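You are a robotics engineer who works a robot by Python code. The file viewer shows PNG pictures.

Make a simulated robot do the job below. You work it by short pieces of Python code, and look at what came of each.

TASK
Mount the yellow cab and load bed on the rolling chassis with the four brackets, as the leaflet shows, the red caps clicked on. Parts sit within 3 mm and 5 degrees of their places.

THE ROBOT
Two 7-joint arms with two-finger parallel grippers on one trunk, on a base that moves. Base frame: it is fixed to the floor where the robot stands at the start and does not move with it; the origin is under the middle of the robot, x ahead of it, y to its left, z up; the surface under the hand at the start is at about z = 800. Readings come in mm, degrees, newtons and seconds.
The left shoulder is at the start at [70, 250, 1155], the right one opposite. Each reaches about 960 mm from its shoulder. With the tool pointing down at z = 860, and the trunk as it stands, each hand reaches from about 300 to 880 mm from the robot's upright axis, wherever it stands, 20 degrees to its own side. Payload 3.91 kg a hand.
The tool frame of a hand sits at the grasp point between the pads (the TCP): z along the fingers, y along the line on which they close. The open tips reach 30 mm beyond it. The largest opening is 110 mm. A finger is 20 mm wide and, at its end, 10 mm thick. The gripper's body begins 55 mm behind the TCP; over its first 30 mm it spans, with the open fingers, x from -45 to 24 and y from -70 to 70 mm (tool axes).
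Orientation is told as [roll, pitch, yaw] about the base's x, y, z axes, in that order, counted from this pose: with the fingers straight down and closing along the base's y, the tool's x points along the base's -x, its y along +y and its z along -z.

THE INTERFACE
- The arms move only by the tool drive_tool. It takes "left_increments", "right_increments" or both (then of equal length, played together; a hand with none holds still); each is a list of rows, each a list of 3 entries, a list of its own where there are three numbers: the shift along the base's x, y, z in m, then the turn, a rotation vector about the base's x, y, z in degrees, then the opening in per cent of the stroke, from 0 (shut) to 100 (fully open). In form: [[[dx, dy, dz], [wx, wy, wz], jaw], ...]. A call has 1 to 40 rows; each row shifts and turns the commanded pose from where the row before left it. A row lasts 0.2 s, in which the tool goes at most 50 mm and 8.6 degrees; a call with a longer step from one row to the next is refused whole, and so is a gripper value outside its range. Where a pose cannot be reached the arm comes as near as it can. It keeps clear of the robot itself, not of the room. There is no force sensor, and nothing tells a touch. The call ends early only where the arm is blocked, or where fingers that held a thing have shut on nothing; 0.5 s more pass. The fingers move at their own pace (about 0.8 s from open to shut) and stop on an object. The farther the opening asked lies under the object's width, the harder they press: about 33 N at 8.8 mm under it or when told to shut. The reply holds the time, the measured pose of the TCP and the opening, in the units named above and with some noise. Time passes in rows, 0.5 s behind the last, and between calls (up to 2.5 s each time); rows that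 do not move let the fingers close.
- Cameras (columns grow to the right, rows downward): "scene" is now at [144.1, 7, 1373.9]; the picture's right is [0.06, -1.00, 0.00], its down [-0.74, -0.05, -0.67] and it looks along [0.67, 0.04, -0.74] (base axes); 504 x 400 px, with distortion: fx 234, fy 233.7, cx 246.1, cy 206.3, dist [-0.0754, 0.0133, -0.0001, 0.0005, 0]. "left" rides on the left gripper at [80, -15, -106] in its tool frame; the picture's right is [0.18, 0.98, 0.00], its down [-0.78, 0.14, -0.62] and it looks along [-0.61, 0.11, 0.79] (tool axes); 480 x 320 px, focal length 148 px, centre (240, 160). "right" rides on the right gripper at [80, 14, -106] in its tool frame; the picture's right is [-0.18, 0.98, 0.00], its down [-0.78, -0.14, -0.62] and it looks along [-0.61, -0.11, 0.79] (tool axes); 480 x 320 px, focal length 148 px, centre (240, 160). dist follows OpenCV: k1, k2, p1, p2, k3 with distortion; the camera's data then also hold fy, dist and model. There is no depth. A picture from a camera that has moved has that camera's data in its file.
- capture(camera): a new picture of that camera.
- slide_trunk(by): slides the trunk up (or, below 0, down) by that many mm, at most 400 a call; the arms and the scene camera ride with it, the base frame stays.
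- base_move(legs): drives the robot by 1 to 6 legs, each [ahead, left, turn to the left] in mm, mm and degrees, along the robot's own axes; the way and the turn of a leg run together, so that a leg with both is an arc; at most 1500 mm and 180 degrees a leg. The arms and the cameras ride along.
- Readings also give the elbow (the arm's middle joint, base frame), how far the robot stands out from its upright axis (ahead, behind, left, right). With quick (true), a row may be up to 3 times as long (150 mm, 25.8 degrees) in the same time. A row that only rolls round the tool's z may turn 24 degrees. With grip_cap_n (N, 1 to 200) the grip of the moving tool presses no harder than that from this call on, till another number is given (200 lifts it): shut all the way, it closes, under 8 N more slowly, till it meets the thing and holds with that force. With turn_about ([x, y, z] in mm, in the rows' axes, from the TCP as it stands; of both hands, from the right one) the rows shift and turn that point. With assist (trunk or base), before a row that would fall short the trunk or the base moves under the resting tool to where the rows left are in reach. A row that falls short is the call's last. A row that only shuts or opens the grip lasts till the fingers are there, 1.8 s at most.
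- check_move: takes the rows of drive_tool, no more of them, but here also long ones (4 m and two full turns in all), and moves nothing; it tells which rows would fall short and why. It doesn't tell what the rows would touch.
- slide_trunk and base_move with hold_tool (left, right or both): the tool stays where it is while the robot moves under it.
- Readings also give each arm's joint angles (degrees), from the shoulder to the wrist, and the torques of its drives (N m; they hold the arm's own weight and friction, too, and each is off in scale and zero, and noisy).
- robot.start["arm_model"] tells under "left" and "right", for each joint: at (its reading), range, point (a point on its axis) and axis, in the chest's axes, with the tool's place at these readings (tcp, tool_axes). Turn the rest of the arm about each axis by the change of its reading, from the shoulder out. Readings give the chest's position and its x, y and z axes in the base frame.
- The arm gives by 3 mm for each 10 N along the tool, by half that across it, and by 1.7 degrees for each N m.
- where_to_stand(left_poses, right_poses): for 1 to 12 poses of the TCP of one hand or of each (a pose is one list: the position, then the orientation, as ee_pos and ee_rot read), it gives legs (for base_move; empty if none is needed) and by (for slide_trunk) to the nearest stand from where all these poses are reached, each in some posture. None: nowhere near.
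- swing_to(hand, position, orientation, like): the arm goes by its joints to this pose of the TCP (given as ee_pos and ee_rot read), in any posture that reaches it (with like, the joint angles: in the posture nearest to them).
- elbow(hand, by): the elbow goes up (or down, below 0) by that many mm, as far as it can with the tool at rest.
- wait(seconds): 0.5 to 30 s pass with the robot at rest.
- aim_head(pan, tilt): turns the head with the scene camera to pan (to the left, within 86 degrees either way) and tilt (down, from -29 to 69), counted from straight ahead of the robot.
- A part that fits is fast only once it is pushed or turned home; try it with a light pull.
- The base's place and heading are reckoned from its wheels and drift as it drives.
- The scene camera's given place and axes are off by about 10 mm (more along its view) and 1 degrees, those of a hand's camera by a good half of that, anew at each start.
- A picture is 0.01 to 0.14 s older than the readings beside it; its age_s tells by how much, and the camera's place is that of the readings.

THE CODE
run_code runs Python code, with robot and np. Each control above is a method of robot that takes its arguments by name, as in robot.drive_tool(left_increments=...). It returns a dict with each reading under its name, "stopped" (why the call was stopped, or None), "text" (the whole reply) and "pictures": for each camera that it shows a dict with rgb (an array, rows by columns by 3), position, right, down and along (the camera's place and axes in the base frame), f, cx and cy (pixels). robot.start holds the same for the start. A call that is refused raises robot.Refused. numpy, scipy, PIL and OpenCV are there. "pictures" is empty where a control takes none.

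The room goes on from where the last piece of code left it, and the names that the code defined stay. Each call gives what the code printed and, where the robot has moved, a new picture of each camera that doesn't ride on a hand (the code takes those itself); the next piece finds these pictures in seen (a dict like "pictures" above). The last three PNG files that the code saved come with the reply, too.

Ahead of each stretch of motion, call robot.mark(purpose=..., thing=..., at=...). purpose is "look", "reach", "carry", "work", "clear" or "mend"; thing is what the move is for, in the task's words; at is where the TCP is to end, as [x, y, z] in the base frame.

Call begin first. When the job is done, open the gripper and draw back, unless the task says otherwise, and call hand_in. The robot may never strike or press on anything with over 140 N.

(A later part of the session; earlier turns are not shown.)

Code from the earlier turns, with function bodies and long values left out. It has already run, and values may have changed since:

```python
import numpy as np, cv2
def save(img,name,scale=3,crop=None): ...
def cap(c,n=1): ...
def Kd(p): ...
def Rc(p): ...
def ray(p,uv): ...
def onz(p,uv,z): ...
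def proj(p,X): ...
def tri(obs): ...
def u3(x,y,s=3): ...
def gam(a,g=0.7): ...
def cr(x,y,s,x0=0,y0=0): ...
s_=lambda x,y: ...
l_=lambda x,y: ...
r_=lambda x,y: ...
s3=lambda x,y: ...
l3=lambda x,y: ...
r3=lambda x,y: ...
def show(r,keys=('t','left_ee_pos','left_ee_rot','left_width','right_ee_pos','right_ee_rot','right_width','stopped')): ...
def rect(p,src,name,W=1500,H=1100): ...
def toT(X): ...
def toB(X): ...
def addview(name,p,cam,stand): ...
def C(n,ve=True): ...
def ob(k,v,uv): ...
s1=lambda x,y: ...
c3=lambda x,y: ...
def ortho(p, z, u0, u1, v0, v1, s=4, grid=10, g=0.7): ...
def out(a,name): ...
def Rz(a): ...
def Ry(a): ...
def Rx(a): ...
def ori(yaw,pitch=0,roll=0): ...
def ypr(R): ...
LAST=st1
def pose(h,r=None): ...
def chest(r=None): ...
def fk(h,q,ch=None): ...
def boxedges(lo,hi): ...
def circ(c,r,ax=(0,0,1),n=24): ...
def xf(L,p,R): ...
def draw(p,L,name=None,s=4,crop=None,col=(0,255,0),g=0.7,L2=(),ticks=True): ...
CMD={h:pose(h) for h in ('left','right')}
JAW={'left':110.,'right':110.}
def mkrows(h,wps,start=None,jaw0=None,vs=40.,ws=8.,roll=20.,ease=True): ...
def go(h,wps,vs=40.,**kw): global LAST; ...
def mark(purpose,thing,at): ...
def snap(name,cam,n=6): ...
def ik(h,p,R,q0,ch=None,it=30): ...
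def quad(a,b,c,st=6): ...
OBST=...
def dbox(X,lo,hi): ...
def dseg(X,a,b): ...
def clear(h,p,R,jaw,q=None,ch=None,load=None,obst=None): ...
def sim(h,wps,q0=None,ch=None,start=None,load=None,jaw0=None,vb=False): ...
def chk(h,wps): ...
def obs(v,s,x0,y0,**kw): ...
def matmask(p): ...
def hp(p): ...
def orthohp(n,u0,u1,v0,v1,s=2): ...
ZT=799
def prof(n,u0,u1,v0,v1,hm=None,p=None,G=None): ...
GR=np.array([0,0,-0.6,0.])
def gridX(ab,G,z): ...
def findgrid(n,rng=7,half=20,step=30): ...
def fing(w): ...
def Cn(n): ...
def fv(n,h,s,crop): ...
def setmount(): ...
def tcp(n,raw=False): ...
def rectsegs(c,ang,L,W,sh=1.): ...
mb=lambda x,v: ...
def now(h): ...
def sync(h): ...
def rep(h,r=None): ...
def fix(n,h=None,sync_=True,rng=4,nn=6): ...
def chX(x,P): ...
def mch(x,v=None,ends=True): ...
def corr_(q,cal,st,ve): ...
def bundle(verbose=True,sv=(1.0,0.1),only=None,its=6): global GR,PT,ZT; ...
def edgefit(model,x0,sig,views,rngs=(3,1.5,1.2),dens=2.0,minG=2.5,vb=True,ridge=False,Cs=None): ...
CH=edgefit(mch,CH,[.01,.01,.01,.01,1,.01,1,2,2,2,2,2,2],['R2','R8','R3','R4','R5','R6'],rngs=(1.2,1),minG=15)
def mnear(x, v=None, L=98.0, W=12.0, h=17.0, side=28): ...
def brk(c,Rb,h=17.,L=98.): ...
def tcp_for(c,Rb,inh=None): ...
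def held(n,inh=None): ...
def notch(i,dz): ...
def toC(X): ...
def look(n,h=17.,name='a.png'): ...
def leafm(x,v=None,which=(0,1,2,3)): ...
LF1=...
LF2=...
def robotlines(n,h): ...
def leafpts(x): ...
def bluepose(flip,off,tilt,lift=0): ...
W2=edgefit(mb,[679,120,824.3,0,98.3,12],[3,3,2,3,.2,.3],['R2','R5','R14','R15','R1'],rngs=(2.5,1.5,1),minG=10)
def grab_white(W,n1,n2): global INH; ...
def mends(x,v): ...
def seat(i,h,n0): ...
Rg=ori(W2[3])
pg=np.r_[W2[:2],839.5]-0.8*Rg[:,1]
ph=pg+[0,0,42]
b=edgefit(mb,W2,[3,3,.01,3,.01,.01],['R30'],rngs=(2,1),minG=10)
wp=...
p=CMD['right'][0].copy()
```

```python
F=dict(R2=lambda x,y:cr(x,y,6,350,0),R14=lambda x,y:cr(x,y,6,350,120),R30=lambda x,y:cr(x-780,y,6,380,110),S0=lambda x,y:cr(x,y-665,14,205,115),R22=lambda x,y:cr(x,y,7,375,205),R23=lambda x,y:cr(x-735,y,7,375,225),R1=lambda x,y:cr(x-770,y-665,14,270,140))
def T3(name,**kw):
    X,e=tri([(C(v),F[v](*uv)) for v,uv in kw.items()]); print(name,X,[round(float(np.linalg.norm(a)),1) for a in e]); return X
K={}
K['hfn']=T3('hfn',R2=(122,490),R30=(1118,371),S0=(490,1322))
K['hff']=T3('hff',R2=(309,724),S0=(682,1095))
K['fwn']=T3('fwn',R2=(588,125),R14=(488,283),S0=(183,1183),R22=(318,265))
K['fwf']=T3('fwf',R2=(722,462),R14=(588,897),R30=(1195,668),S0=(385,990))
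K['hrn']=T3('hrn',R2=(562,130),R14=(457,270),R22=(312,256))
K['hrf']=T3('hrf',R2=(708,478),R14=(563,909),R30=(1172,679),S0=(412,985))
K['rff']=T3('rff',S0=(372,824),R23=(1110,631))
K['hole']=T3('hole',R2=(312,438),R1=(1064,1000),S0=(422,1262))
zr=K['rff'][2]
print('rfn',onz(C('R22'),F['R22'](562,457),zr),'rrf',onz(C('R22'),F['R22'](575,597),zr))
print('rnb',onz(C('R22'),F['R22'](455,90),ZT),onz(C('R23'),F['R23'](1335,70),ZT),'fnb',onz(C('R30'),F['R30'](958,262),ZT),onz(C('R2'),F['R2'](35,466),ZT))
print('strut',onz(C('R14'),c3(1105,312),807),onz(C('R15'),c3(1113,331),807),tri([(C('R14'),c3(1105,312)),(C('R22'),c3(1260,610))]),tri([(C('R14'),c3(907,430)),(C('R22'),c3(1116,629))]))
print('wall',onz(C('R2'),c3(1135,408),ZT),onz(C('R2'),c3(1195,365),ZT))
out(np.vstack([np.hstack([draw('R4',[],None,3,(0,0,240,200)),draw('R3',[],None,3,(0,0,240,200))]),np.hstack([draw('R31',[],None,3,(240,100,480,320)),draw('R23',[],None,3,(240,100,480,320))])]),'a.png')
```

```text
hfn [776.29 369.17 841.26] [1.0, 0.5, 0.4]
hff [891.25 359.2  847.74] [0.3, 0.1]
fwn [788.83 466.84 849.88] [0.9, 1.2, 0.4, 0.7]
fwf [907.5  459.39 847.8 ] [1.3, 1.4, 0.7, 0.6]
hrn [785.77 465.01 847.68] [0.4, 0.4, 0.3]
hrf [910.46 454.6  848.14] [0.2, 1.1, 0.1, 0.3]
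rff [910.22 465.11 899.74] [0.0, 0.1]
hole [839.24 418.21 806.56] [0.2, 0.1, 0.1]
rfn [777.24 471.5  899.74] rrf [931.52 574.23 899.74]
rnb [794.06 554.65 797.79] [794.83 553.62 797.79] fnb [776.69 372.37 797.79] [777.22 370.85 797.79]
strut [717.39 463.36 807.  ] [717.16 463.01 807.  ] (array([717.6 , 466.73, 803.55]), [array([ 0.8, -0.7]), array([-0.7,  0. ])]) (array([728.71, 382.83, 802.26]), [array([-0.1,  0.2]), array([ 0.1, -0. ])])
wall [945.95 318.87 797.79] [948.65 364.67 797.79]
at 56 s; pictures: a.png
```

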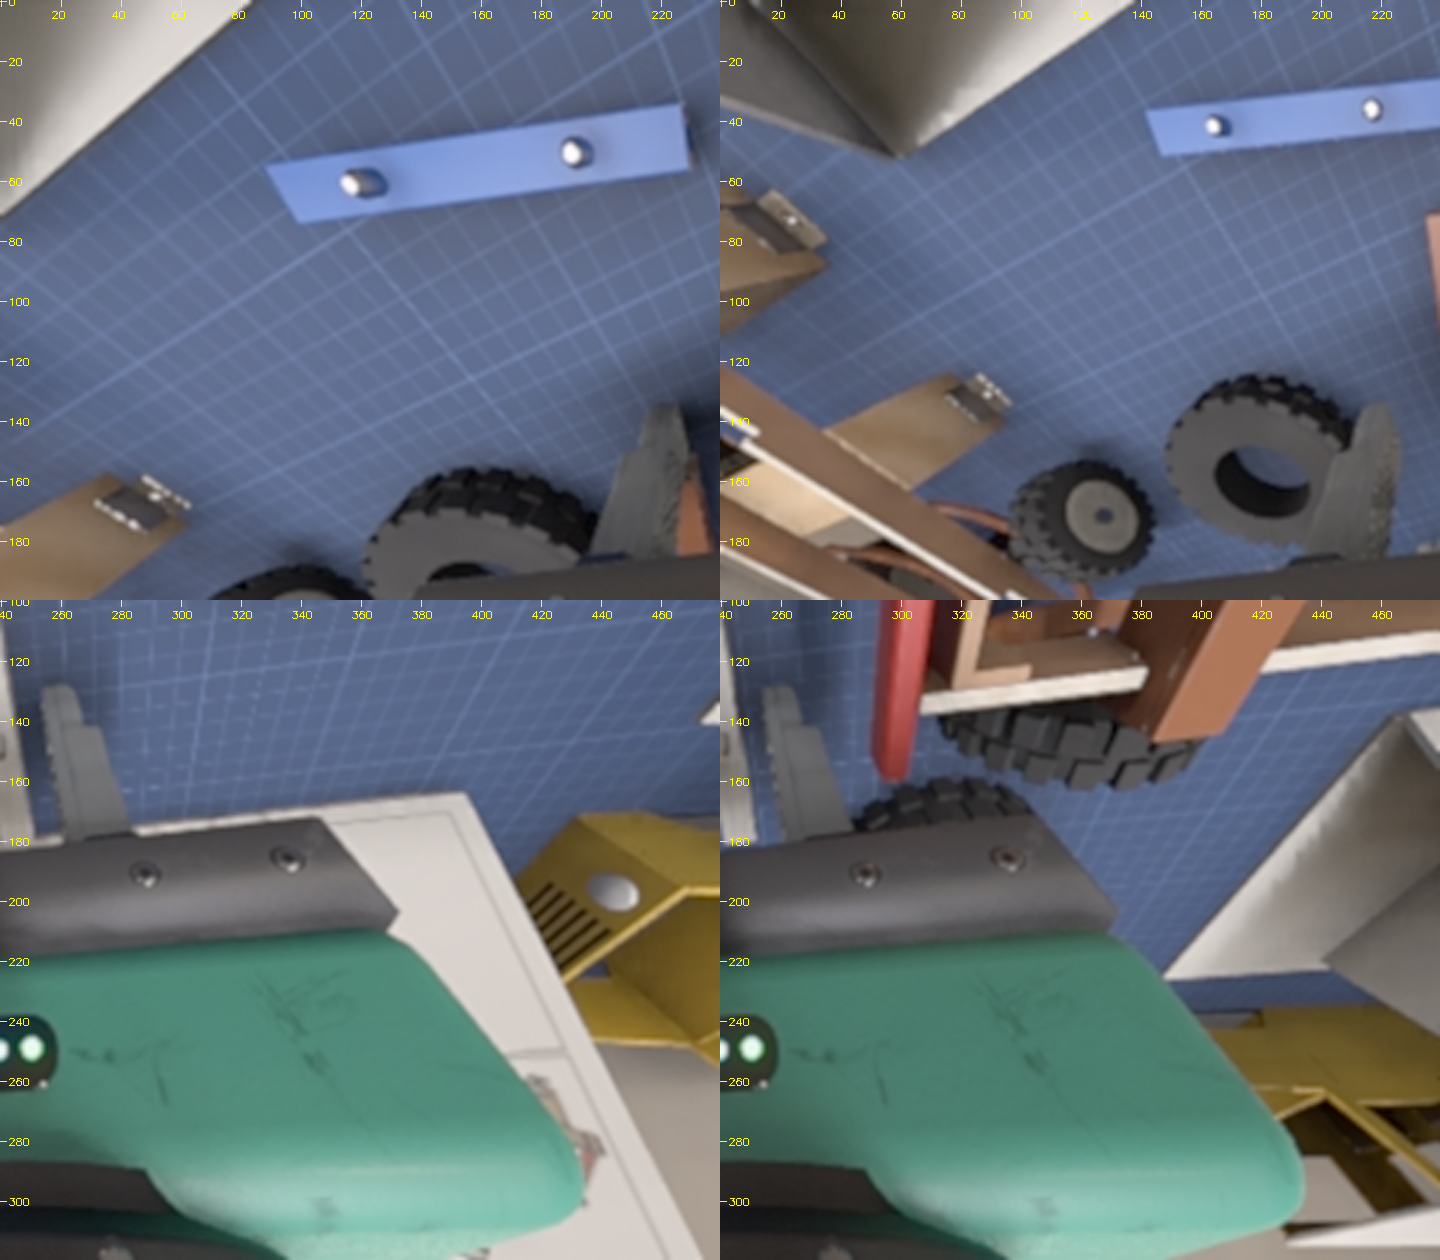

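```python
for nme,uv in dict(footL=(400,1062),footR=(1195,1115),binbase=(1290,1170)).items(): print(nme,onz(C('S1'),c3(*uv),0))
print('footR',tri([(C('S1'),c3(1190,1118)),(C('R17'),c3(398,238))]),onz(C('R17'),c3(398,238),0),onz(C('R21'),c3(393,225),0))
print('cabinet foot',onz(C('R2'),c3(118,732),0))
print('column',onz(C('R17'),c3(668,93),250),onz(C('R17'),c3(790,64),250))
LF3=edgefit(lambda x,v:leafm(x,v,(0,1,2))[[4,5,6,7,8,9,10,11,13,14,15,16,17]],[755,620,802,-.6,29.7,301.5,421],[6,6,.3,.1,.3,.3,1],['S0','S1'],rngs=(4,1.5,1),minG=10)
OBST['leaf3']=leafpts(LF3); OBST['wall']=quad([940,-600,800],[952,900,800],[940,-600,1500],12)
cabO=OBST.pop('cab')
ch_now=chest()
for du,dv,dz in ((80,-90,130),(80,-90,170),(100,-90,150)):
    d=np.array([du,dv,dz]); chn=(ch_now[0]+d,ch_now[1]); pl,Rl=now('left')
    print(d)
    wp=[([760,540,1170],ori(-5.3),100),([850,511,1080],None,None),([852,510,905],None,None)]
    q=sim('left',wp,ch=chn,start=(pl+d,Rl))
    q=sim('left',[([845,505,1200],None,None),([600,400,1200],None,None),([427,326,1050],ori(-.6),None),([427,326,985],None,None)],q0=q,ch=chn,start=(np.array([852,510,905.]),ori(-5.3)),load=([-64,-150,10],[64,36,107]),jaw0=72)
    pr,Rr=now('right')
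    q=sim('right',[([600,-50,1050],ori(-40),30),([800,-297,900],ori(-90),None),([800,-297,850],None,None)],ch=chn,start=(pr+d,Rr))
draw('R17',[],'a.png',6,(0,0,260,130)); draw('R2',[],'b.png',6,(0,40,160,260));
```

```text
footL [357.63 984.35   0.  ]
footR [ 344.65 -362.99    0.  ]
binbase [ 269.06 -494.56    0.  ]
footR (array([251.14,  37.77, 664.34]), [array([-9.8,  3.5]), array([-10.5,   2.8])]) [ -36.12 -405.28    0.  ] [ -62.93 -410.26    0.  ]
cabinet foot [-1059.9  -3796.92     0.  ]
column [-49.15 283.55 250.  ] [-49.29 477.07 250.  ]
fit [750.19 615.92 802.43  -0.54  29.7  301.87 422.27] +- [0.81 0.42 0.27 0.08 0.16 0.28 0.54] n 163 med px 0.12
[ 80 -90 130]
q [ 69.  22. -77.  53.  71. -82.  24.] elbow [ 524.  673. 1150.] 29 {'leaf1': (5, 'fore', 28), 'leaf2': (131, 'body', 23), 'leaf3': (36, 'body', 27), 'wall': (47, 'body', 24)}
q [  64.   24.  -87.  132.   67. -100.  105.] elbow [ 506.  683. 1118.] 46 {'leaf1': (20, 'fore', 0), 'leaf2': (43, 'load', 11), 'leaf3': (37, 'body', 0), 'wall': (31, 'load', 0)}
q [  70.   42.  -93.   32.  -83.   68. -101.] elbow [ 465. -212. 1173.] 41 {'leaf1': (137, 'body', 2), 'leaf2': (73, 'cam', 40), 'leaf3': (403, 'body', 0), 'wall': (74, 'body', 37)}
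[ 80 -90 170]
q [ 67.  20. -77.  48.  71. -79.  22.] elbow [ 522.  660. 1173.] 30 {'leaf1': (16, 'fore', 29), 'leaf2': (131, 'body', 24), 'leaf3': (36, 'body', 28), 'wall': (47, 'body', 25)}
q [ 60.  25. -89. 130.  61. -98. 102.] elbow [ 490.  689. 1133.] 46 {'leaf1': (29, 'load', 19), 'leaf2': (43, 'load', 11), 'leaf3': (37, 'body', 0), 'wall': (31, 'load', 0)}
q [  66.   36.  -93.   20.  -81.   66. -107.] elbow [ 481. -177. 1185.] 42 {'leaf1': (156, 'body', 2), 'leaf2': (73, 'cam', 41), 'leaf3': (418, 'body', 0), 'wall': (74, 'body', 38)}
[100 -90 150]
q [ 67.  24. -77.  58.  71. -81.  27.] elbow [ 533.  688. 1158.] 29 {'leaf1': (10, 'fore', 28), 'leaf2': (131, 'body', 23), 'leaf3': (36, 'body', 27), 'wall': (47, 'j6', 23)}
q [ 62.  23. -90. 133.  63. -99. 107.] elbow [ 520.  681. 1124.] 46 {'leaf1': (24, 'fore', 0), 'leaf2': (43, 'load', 11), 'leaf3': (37, 'body', 0), 'wall': (31, 'load', 0)}
q [ 68.  45. -95.  37. -83.  66. -98.] elbow [ 468. -229. 1190.] 41 {'leaf1': (133, 'fing', 0), 'leaf2': (73, 'cam', 40), 'leaf3': (397, 'body', 0), 'wall': (74, 'body', 37)}
at 56 s; pictures: a.png, b.png
```

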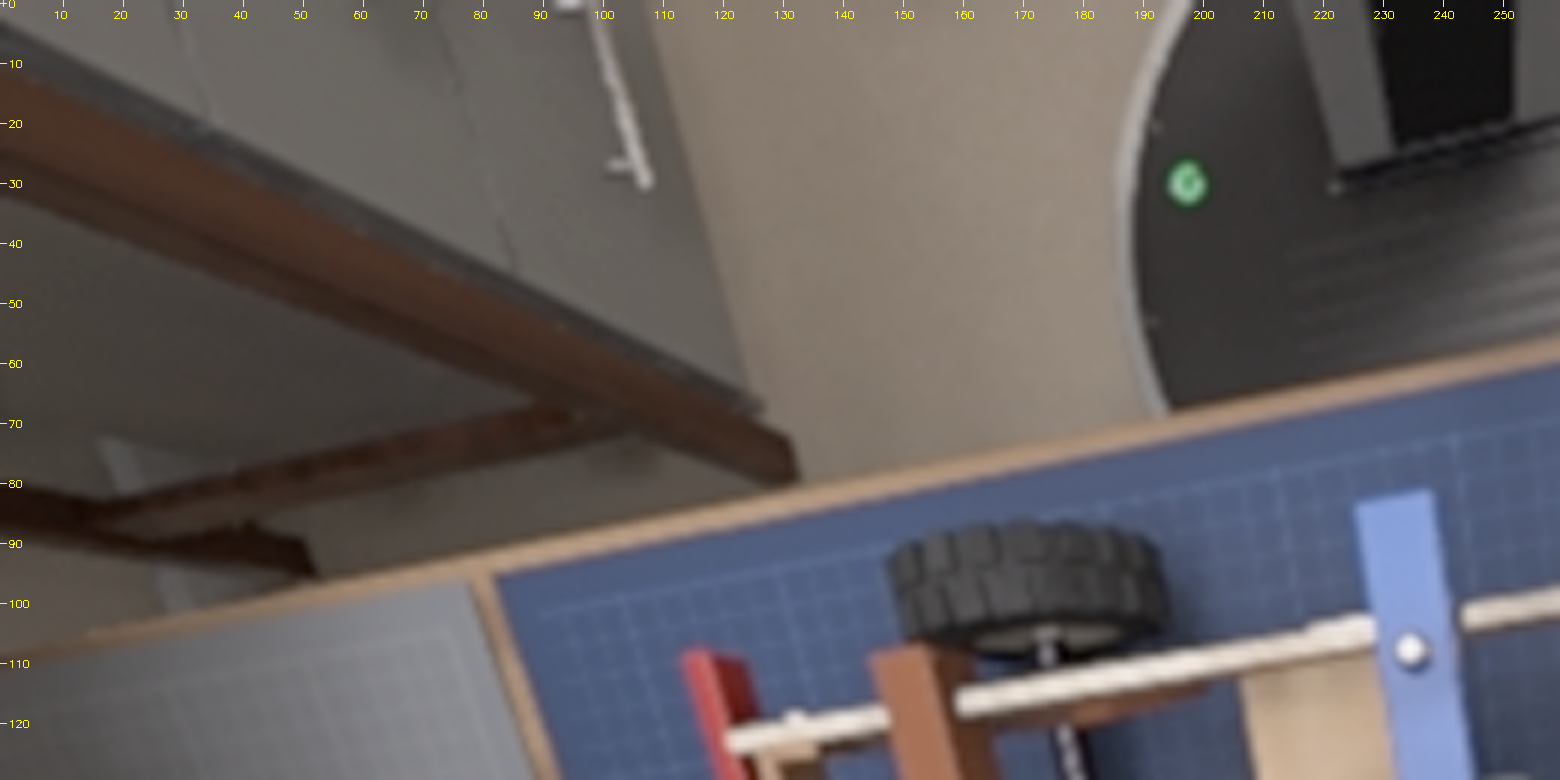

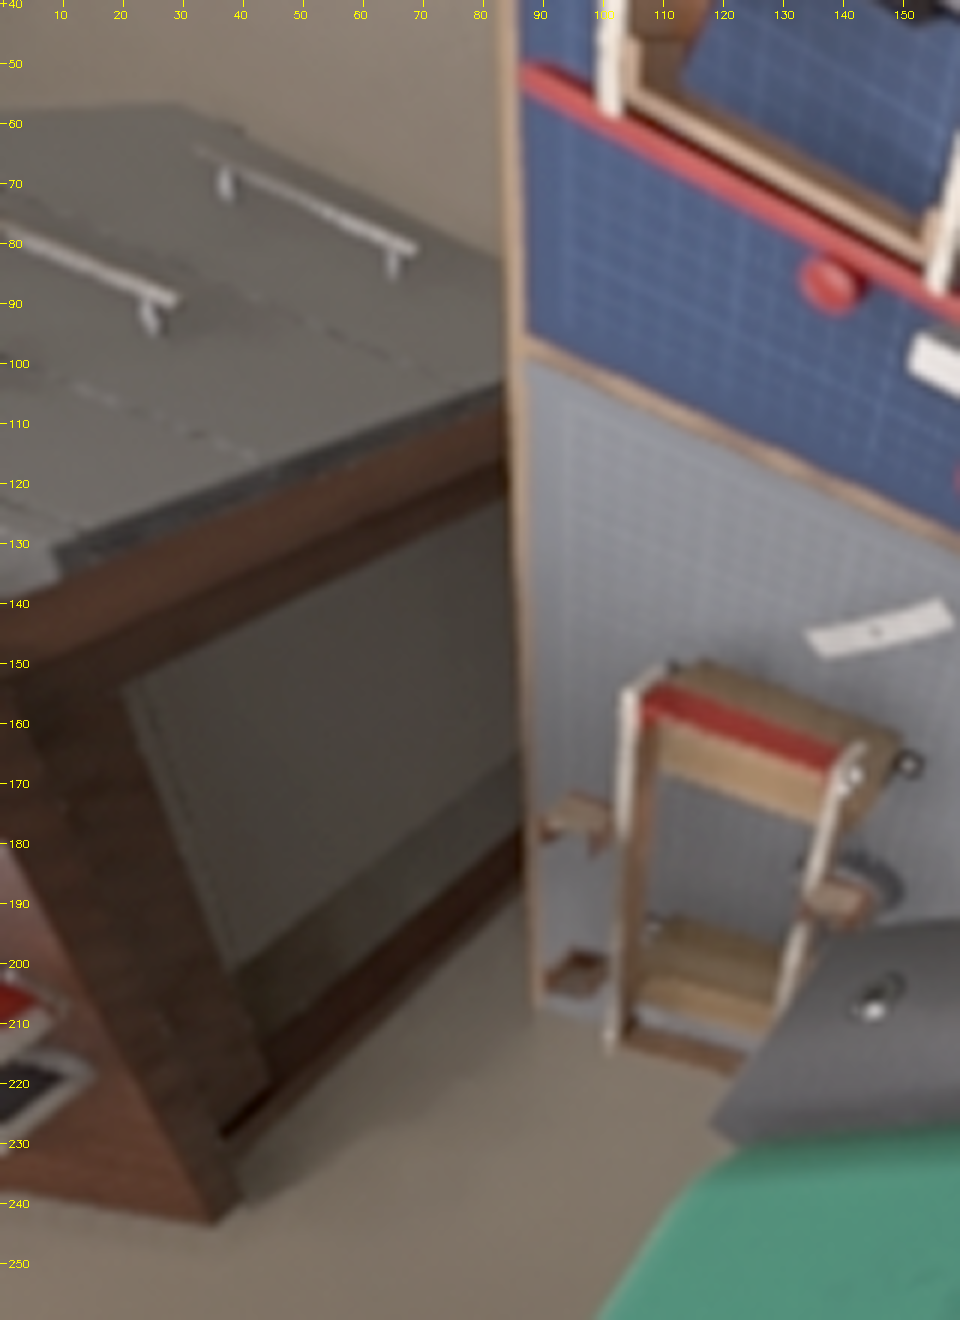

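```python
def elbowup(h,q,by,ch):
    q=np.array(q,float); Pn,Ax,p,R=fk(h,q,ch); z0=Pn[3][2]
    for i in range(200):
        Pn,Ax,tp,tR=fk(h,q,ch)
        if abs(Pn[3][2]-z0)>=abs(by): break
        J=np.vstack([np.cross(Ax,tp-Pn).T,200*Ax.T]); n=np.linalg.svd(J)[2][-1]
        if (fk(h,q+n,ch)[0][3][2]-Pn[3][2])*by<0: n=-n
        q,_=ik(h,p,R,q+n,ch)
    return q
for du,dv,dz,eb in ((105,-120,170,0),(105,-120,210,0),(105,-120,130,80)):
    d=np.array([du,dv,dz]); chn=(ch_now[0]+d,ch_now[1]); pl,Rl=now('left')
    print(d,eb)
    q=sim('left',[([760,540,1170],ori(-5.3),100),([850,511,1060],None,None)],ch=chn,start=(pl+d,Rl))
    q=elbowup('left',q,eb,chn)
    q=sim('left',[([852,510,905],None,None)],q0=q,ch=chn,start=(np.array([850,511,1060.]),ori(-5.3)),jaw0=100)
    q=sim('left',[([845,505,1200],None,None),([600,400,1200],None,None),([427,326,1050],ori(-.6),None),([427,326,985],None,None)],q0=q,ch=chn,start=(np.array([852,510,905.]),ori(-5.3)),load=([-64,-150,10],[64,36,107]),jaw0=72)
    q=sim('left',[([427,326,1050],None,None),([413,628,1000],ori(0),None),([413,628,830],None,None)],q0=q,ch=chn,start=(np.array([427,326,985.]),ori(-.6)),jaw0=40)
    pr,Rr=now('right')
    q=sim('right',[([600,-50,1050],ori(-40),30),([800,-297,900],ori(-90),None),([800,-297,853],None,None)],ch=chn,start=(pr+d,Rr))
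    q=sim('right',[([780,-297,1000],None,None),([550,0,1080],None,None),([366,474,1080],None,None),([366,474,940],None,None)],q0=q,ch=chn,start=(np.array([800,-297,853.]),ori(-90)))
```

```text
[ 105 -120  170] 0
q [ 75.  32. -73.  69.  75. -93.  29.] elbow [ 534.  704. 1235.] 20 {'leaf1': (92, 'fing', 12), 'leaf2': (141, 'fing', 19), 'leaf3': (46, 'fing', 19), 'wall': (49, 'body', 19)}
q [ 65.  27. -77.  57.  70. -79.  24.] elbow [ 528.  673. 1170.] 8 {'leaf1': (15, 'fore', 7), 'leaf2': (131, 'body', 2), 'leaf3': (36, 'body', 6), 'wall': (47, 'body', 4)}
q [ 58.  29. -90. 136.  59. -98. 103.] elbow [ 500.  687. 1131.] 46 {'leaf1': (29, 'fore', 0), 'leaf2': (43, 'load', 11), 'leaf3': (37, 'body', 0), 'wall': (31, 'load', 0)}
ik short 7 6
ik short 8 11
ik short 9 15
ik short 10 18
ik short 11 20
ik short 12 21
ik short 13 21
ik short 14 19
ik short 15 17
ik short 16 14
ik short 17 9
ik short 18 4
q [  46.   76. -101.  125.   44.  -56.   65.] elbow [ 273.  893. 1238.] 29 {'leaf1': (110, 'body', 28), 'leaf2': (355, 'fing', 0), 'leaf3': (304, 'body', 28), 'wall': (359, 'up', 3)}
q [ 67.  46. -96.  43. -85.  64. -93.] elbow [ 469. -261. 1206.] 40 {'leaf1': (149, 'body', 1), 'leaf2': (73, 'cam', 39), 'leaf3': (419, 'body', 0), 'wall': (74, 'body', 36)}
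q [  72.  -19. -109.   99. -109.   80.   33.] elbow [ 548.  159. 1200.] 61 {'leaf1': (180, 'fing', 60), 'leaf2': (77, 'cam', 0), 'leaf3': (388, 'body', 60), 'wall': (77, 'body', 0)}
[ 105 -120  210] 0
q [ 72.  31. -74.  67.  74. -90.  28.] elbow [ 531.  700. 1258.] 21 {'leaf1': (92, 'fing', 13), 'leaf2': (141, 'fing', 20), 'leaf3': (46, 'fing', 20), 'wall': (49, 'body', 20)}
q [ 63.  24. -77.  52.  70. -76.  22.] elbow [ 527.  658. 1193.] 8 {'leaf1': (25, 'fore', 7), 'leaf2': (131, 'body', 2), 'leaf3': (36, 'body', 6), 'wall': (47, 'body', 4)}
q [ 54.  30. -92. 132.  53. -96. 100.] elbow [ 481.  692. 1148.] 46 {'leaf1': (29, 'load', 19), 'leaf2': (43, 'load', 11), 'leaf3': (37, 'body', 0), 'wall': (31, 'load', 0)}
ik short 10 4
ik short 11 6
ik short 12 6
ik short 13 6
ik short 14 4
q [ 37.  73. -95. 120.  41. -54.  64.] elbow [ 276.  885. 1249.] 29 {'leaf1': (110, 'body', 28), 'leaf2': (355, 'fing', 0), 'leaf3': (304, 'body', 28), 'wall': (377, 'up', 3)}
q [ 64.  41. -95.  35. -82.  61. -97.] elbow [ 480. -237. 1220.] 40 {'leaf1': (167, 'fing', 0), 'leaf2': (73, 'cam', 39), 'leaf3': (434, 'body', 0), 'wall': (74, 'body', 36)}
q [  65.  -18. -111.   96. -115.   81.   30.] elbow [ 534.  151. 1197.] 61 {'leaf1': (180, 'fing', 60), 'leaf2': (77, 'cam', 0), 'leaf3': (388, 'body', 60), 'wall': (77, 'body', 0)}
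[ 105 -120  130] 80
q [ 78.  32. -72.  69.  76. -97.  30.] elbow [ 537.  706. 1213.] 19 {'leaf1': (92, 'fing', 11), 'leaf2': (141, 'fing', 18), 'leaf3': (46, 'fing', 18), 'wall': (48, 'j6', 18)}
q [  80.   29. -103.   61.   91.  -71.   28.] elbow [ 549.  685. 1217.] 8 {'leaf1': (38, 'fore', 7), 'leaf2': (131, 'body', 2), 'leaf3': (36, 'body', 6), 'wall': (47, 'j6', 3)}
q [  90.   24. -112.  138.   73.  -76.  116.] elbow [ 568.  655. 1270.] 46 {'leaf1': (29, 'load', 19), 'leaf2': (43, 'load', 11), 'leaf3': (37, 'body', 0), 'wall': (31, 'load', 0)}
ik short 6 8
ik short 7 14
ik short 8 19
ik short 9 24
ik short 10 27
ik short 11 30
ik short 12 31
ik short 13 31
ik short 14 30
ik short 15 28
ik short 16 25
ik short 17 21
ik short 18 16
ik short 19 10
ik short 20 4
q [  54.   80. -105.  130.   47.  -59.   64.] elbow [ 263.  899. 1223.] 29 {'leaf1': (110, 'body', 28), 'leaf2': (355, 'fing', 0), 'leaf3': (304, 'body', 28), 'wall': (313, 'up', 0)}
q [ 71.  49. -96.  49. -86.  67. -90.] elbow [ 460. -279. 1188.] 40 {'leaf1': (126, 'body', 0), 'leaf2': (73, 'cam', 39), 'leaf3': (405, 'body', 0), 'wall': (74, 'body', 36)}
q [  79.  -20. -108.  102. -103.   79.   35.] elbow [ 558.  167. 1208.] 61 {'leaf1': (180, 'fing', 60), 'leaf2': (77, 'cam', 0), 'leaf3': (388, 'body', 60), 'wall': (77, 'body', 0)}
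at 56 s; pictures: none, as the robot has not moved
```

```python
fix('S37'); fix('L37',sync_=False)
mark('reach','yellow cab',[852,510,905])
r=robot.slide_trunk(by=200); print(r['stopped'])
r=robot.base_move(legs=[[90,-120,0]]); LAST=r; print(r['text'])
STAND=2
for n,c in (('S40','scene'),('R40','right'),('L40','left')): snap(n,c); print(n,findgrid(n,9))
bundle(only=['S40','R40','L40'])
draw('S40',mch(CH),'a.png',3);draw('R40',mch(CH),'b.png',3);draw('L40',mch(CH),'c.png',3);
```

```text
S37 grid 38 ver [-0.18  0.22  0.19 -0.01 -0.01 -0.01]
L37 grid 19 ver [ 0.71 -2.26  0.3   0.14  0.1  -0.12] tcp [ 488.99  771.6  1118.67] [ 0.23  0.08 -0.03] cmd-tcp [-0.36  1.13 -1.47]
None
t: 61.7
left_ee_pos: [776.6, 405.0, 1319.0]
left_ee_rot: [-0.1, 0.1, -20.7]
left_width: 110.3
left_joint angles: [86.5, 70.2, -59.4, 114.9, 101.1, -115.1, 46.8]
left_joint torques: [13.55, 1.37, 8.86, -1.46, 0.06, 0.04, 0.03]
left_elbow: [623.5, 705.7, 1351.5]
right_ee_pos: [592.1, 102.2, 1147.1]
right_ee_rot: [-0.2, 0.0, -22.0]
right_width: 28.1
right_joint angles: [90.5, 13.3, -92.0, 116.2, -90.6, 88.1, -75.9]
right_joint torques: [21.86, -2.06, 10.76, 0.5, -0.11, -0.12, -0.11]
right_elbow: [518.5, -263.7, 1352.5]
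trunk travel left (down, up): [-784.0, 156.0]
robot x, y, heading: [196.3, 203.0, -20.8]
stands out: [531.0, 290.0, 703.0, 385.0]
chest position: [202.7, 205.4, 1348.8]
chest axes: [[0.9354, -0.3537, -0.0038], [0.3537, 0.9354, -0.0013], [0.004, -0.0001, 1.0]]
head pan, tilt: [3.6, 47.5]
S40 51
R40 57
L40 26
scene [-7.12 -2.66  7.86  0.33  0.6   0.63 -0.04 -0.67 -0.99  0.07] +- [0.77 0.93 2.18 0.14 0.07 0.05 0.28 0.24 0.61 0.09]
left [ 0.99  1.29 -1.82  0.11  0.27  0.43  0.06 -0.46  0.2   0.  ] +- [1.28 1.51 1.79 0.15 0.13 0.08 0.3  0.51 0.45 0.09]
right [-2.1   2.78 -1.88  0.34  0.41 -0.74 -0.06 -0.45 -0.63  0.02] +- [0.35 0.59 0.87 0.04 0.03 0.05 0.11 0.05 0.12 0.01]
stands {0: array([ 1.49, -3.93, -0.25,  0.06, -0.06, -0.06]), 2: array([ 2.7 , -2.62,  0.19,  0.03, -0.05,  0.  ])} ZT 799.06 0.91 grid [-1.04  1.22 -0.63 -0.  ]
S40 0 51 med 0.00 grid 0.09 [-0.24  0.13 -0.22 -0.02  0.01 -0.06] []
R40 0 57 med 0.00 grid 0.11 [ 0.15 -0.02  0.63  0.03 -0.05  0.05] []
L40 0 26 med 0.00 grid 0.16 [ 0.1  -0.12  0.32 -0.   -0.01  0.02] []
at 62 s; pictures: scene, a.png, b.png, c.png
```

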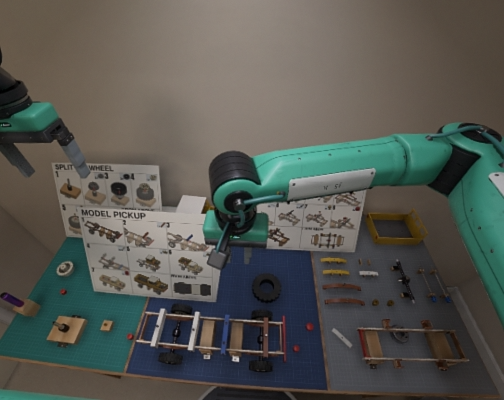

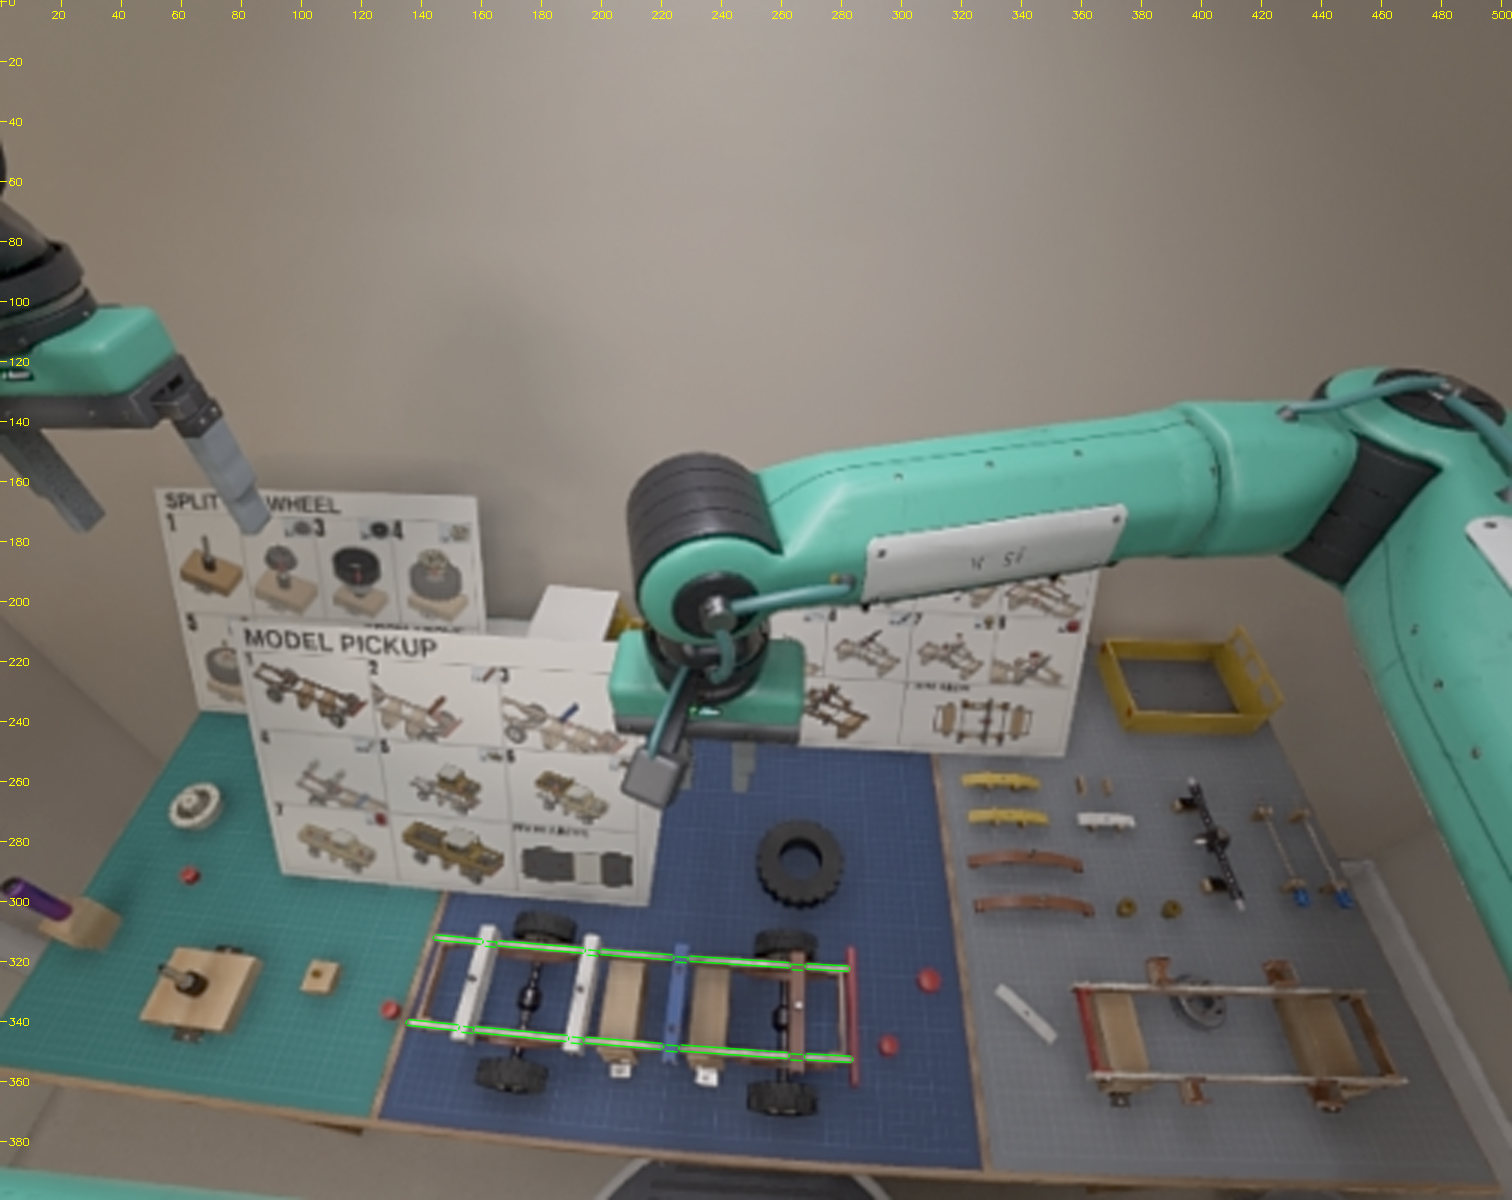

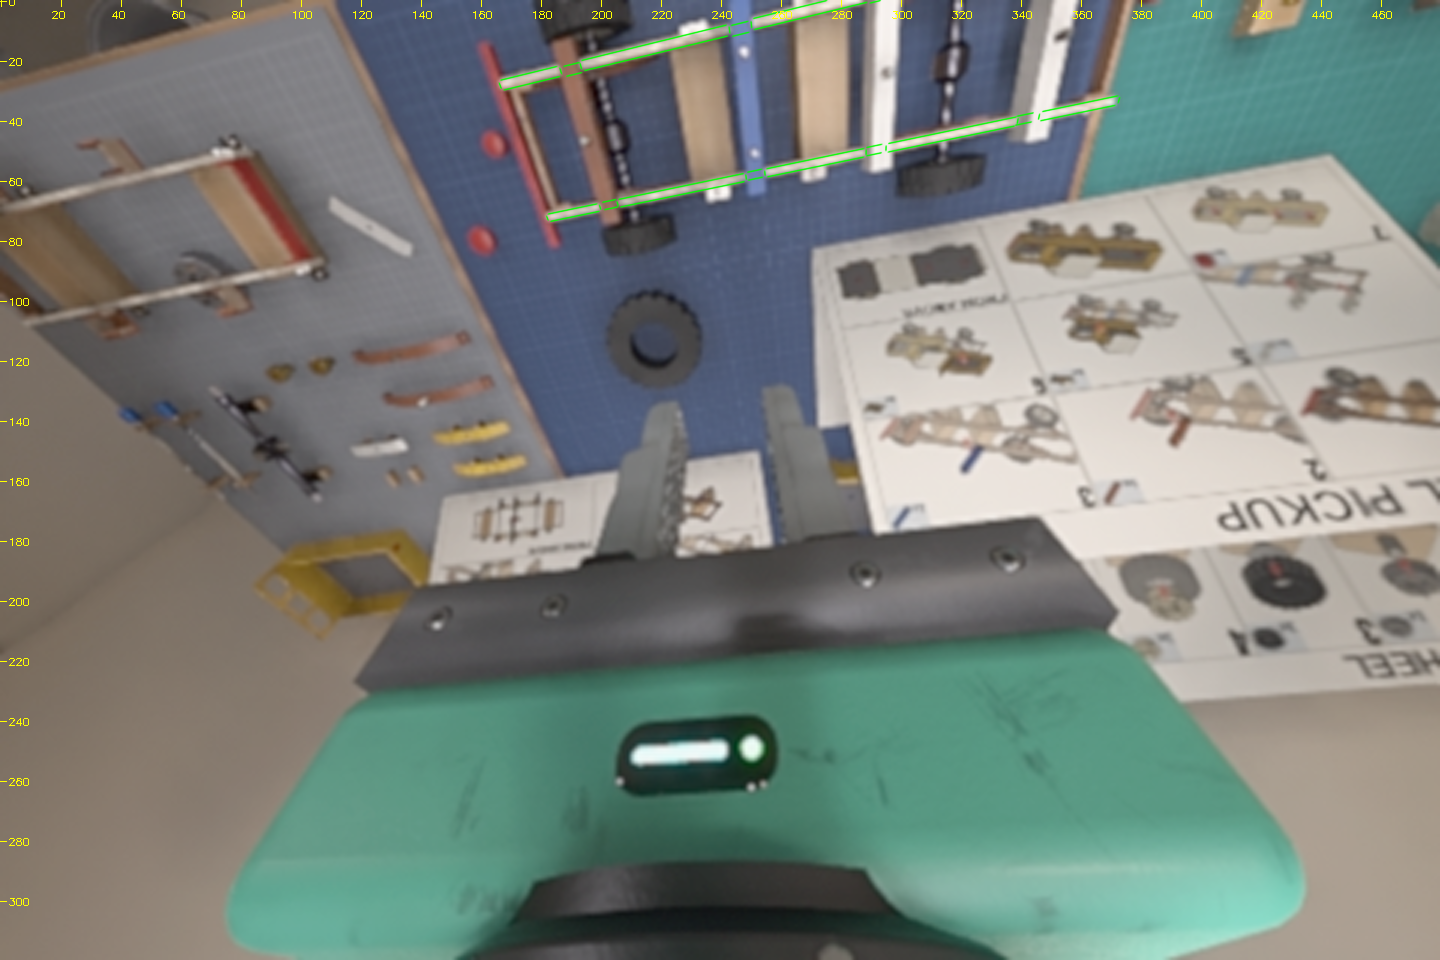

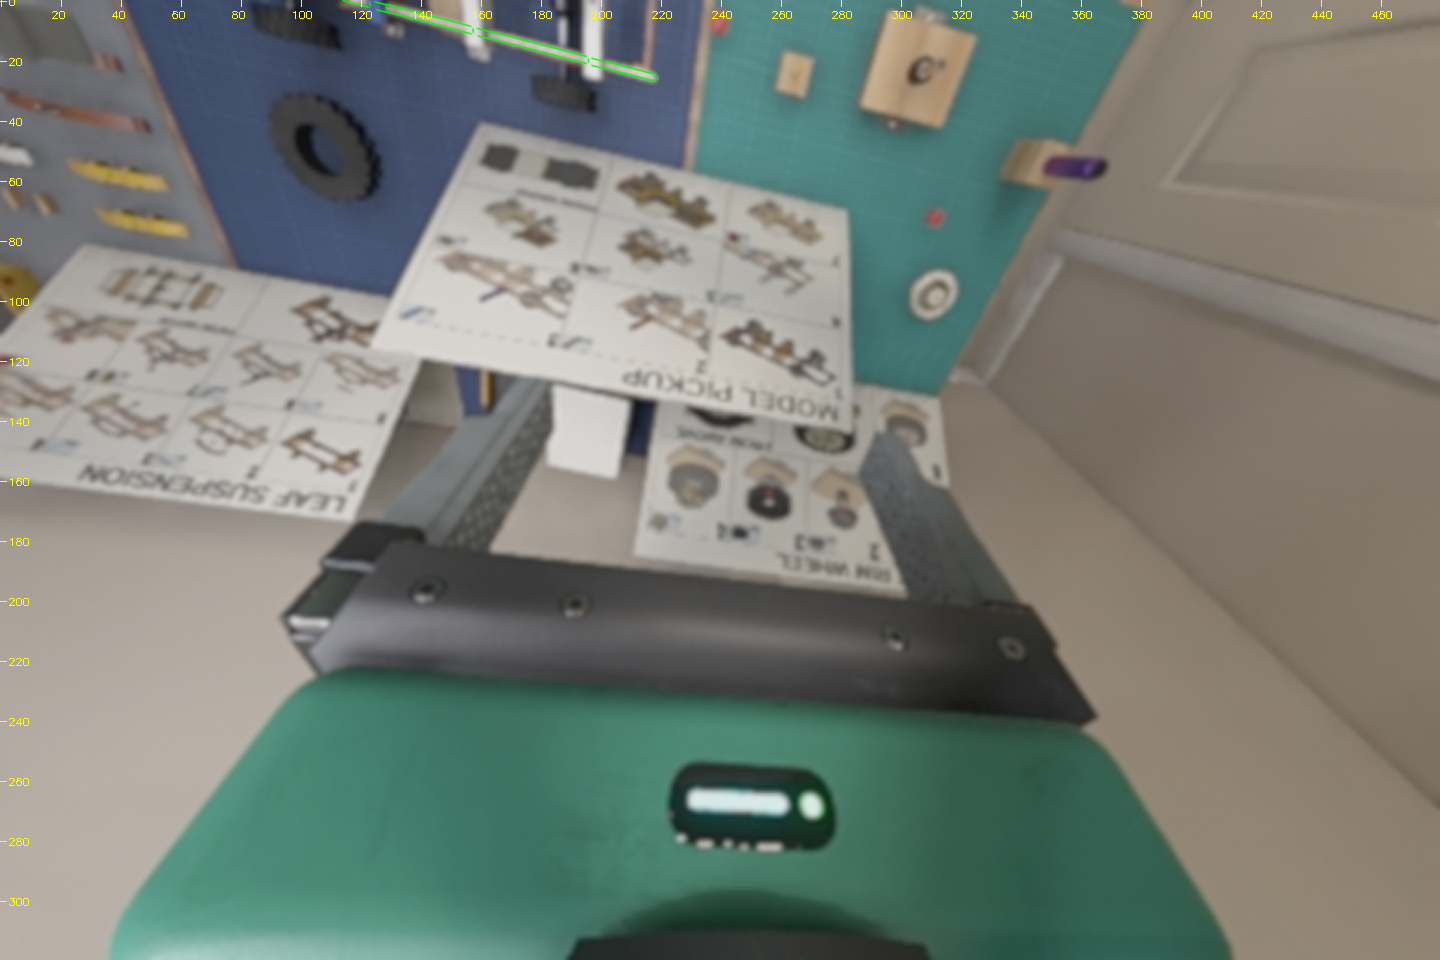

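```python
GAUGE=(np.array([-0.55,1.05,-0.61,0]),797.79)
def regauge():
    global GAUGE
    G,z=GAUGE
    f=lambda X:(gridX([X[:2]],GR,ZT)-gridX([X[:2]],G,z))[0]
    d=f(np.array([428,380.])); CH[0]+=d[0]; CH[2]+=d[2]; CH[7:13]+=d[1]; CH[1]+=GR[2]-G[2]
    for L,k in ((LF1,'leaf1'),(LF2,'leaf2'),(LF3,'leaf3')): L[:3]+=f(L); OBST[k]=leafpts(L)
    GAUGE=(GR.copy(),ZT); print('gauge shift',d)
regauge(); CH[12]=578.3
edgefit(lambda x,v:mch(np.r_[x[:4],0,x[5:]],v,False)[::2],CH,[3,1,3,.01,.001,.01,.01,.01,.01,.01,.01,.01,.01],['R2','R8','R3','R4','R6','R17','R25'],rngs=(1.5,1.2),minG=130,ridge=True)
def go2(wl,wr,**kw):
    global LAST
    rl,pl=mkrows('left',wl); rr,pr=mkrows('right',wr); n=max(len(rl),len(rr))
    for r_ in (rl,rr): r_+= [[[0,0,0],[0,0,0],r_[-1][2]]]*(n-len(r_))
    r=robot.drive_tool(left_increments=rl,right_increments=rr,**kw); LAST=r
    for h,ps in (('left',pl),('right',pr)): CMD[h]=ps[-1][:2]; JAW[h]=ps[-1][2]; rep(h)
    if r['stopped']: print(r['text'])
CMD['left']=tcp('L40'); CMD['right']=tcp('R40')
wl=[([790,540,1175],ori(-5.3),104),([835,515,1100],None,None,30)]
wr=[([640,-140,1050],ori(-50),30)]
sim('left',wl); sim('right',wr); chk('left',wl+[([852,510,905],None,None)]); chk('right',wr+[([800,-297,900],ori(-90),None),([800,-297,853],None,None)])
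go2(wl,wr)
fix('L41');fix('R41');fix('S41')
draw('L41',[],'a.png',3);draw('R41',[],'b.png',3);draw('S41',[],'c.png',3);
```

```text
gauge shift [-0.45  0.21  1.27]
fit [427.14  -0.63 872.05  37.97   4.83   5.04  13.54 230.01 339.51 423.91 523.91 181.71 578.3 ] +- [0.01 0.01 0.02 0.01 0.   0.01 0.01 0.01 0.01 0.01 0.01 0.01 0.01] n 995 med px 0.10
q [ 76.  32. -74.  69.  76. -94.  29.] elbow [ 520.  710. 1270.] 18 {'leaf1': (115, 'fing', 14), 'leaf2': (153, 'fing', 17), 'leaf3': (59, 'fing', 17), 'wall': (63, 'body', 17)}
q [ 83.  69. -98. 106. -97.  77. -91.] elbow [ 348. -351. 1327.] 24 {'leaf1': (170, 'fing', 0), 'leaf2': (171, 'body', 23), 'leaf3': (437, 'body', 0), 'wall': (223, 'body', 23)}
16 every row is in reach
21 every row is in reach
left t 65.1 pos [ 831.75  518.69 1100.8 ] ypr [-5.35 -0.06  0.07] w 103.9 | cmd-meas [ 3.25 -3.69 -0.8 ] [-0.07  0.07  0.05] | stopped None
   q [79.8, 33.8, -80.3, 71.1, 80.6, -90.9, 30.8] tau [26.66, 1.23, 9.47, 0.6, -0.02, -0.13, 0.05] elbow [ 517.  719. 1294.] chest [ 116.  262. 1348.]
right t 65.1 pos [ 637.48 -137.32 1049.76] ypr [-50.09   0.13  -0.17] w 31.2 | cmd-meas [ 2.52 -2.68  0.24] [ 0.01 -0.22  0.09] | stopped None
   q [83.4, 69.0, -98.4, 107.7, -96.8, 76.9, -89.9] tau [16.65, -0.63, 10.29, 1.66, -0.11, -0.07, -0.1] elbow [ 341. -352. 1327.] chest [ 116.  262. 1348.]
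L41 grid 28 ver [-0.38 -0.91 -1.03  0.01  0.03  0.13] tcp [ 833.71  515.21 1100.35] [-5.22 -0.08  0.11] cmd-tcp [ 1.29 -0.21 -0.35]
R41 grid 0 ver None tcp [ 639.96 -140.06 1049.85] [-50.09   0.12  -0.11] cmd-tcp [0.04 0.06 0.15]
S41 grid 51 ver [-0.11  0.06 -0.26 -0.01  0.02 -0.06]
at 65 s; pictures: scene, a.png, b.png, c.png
```

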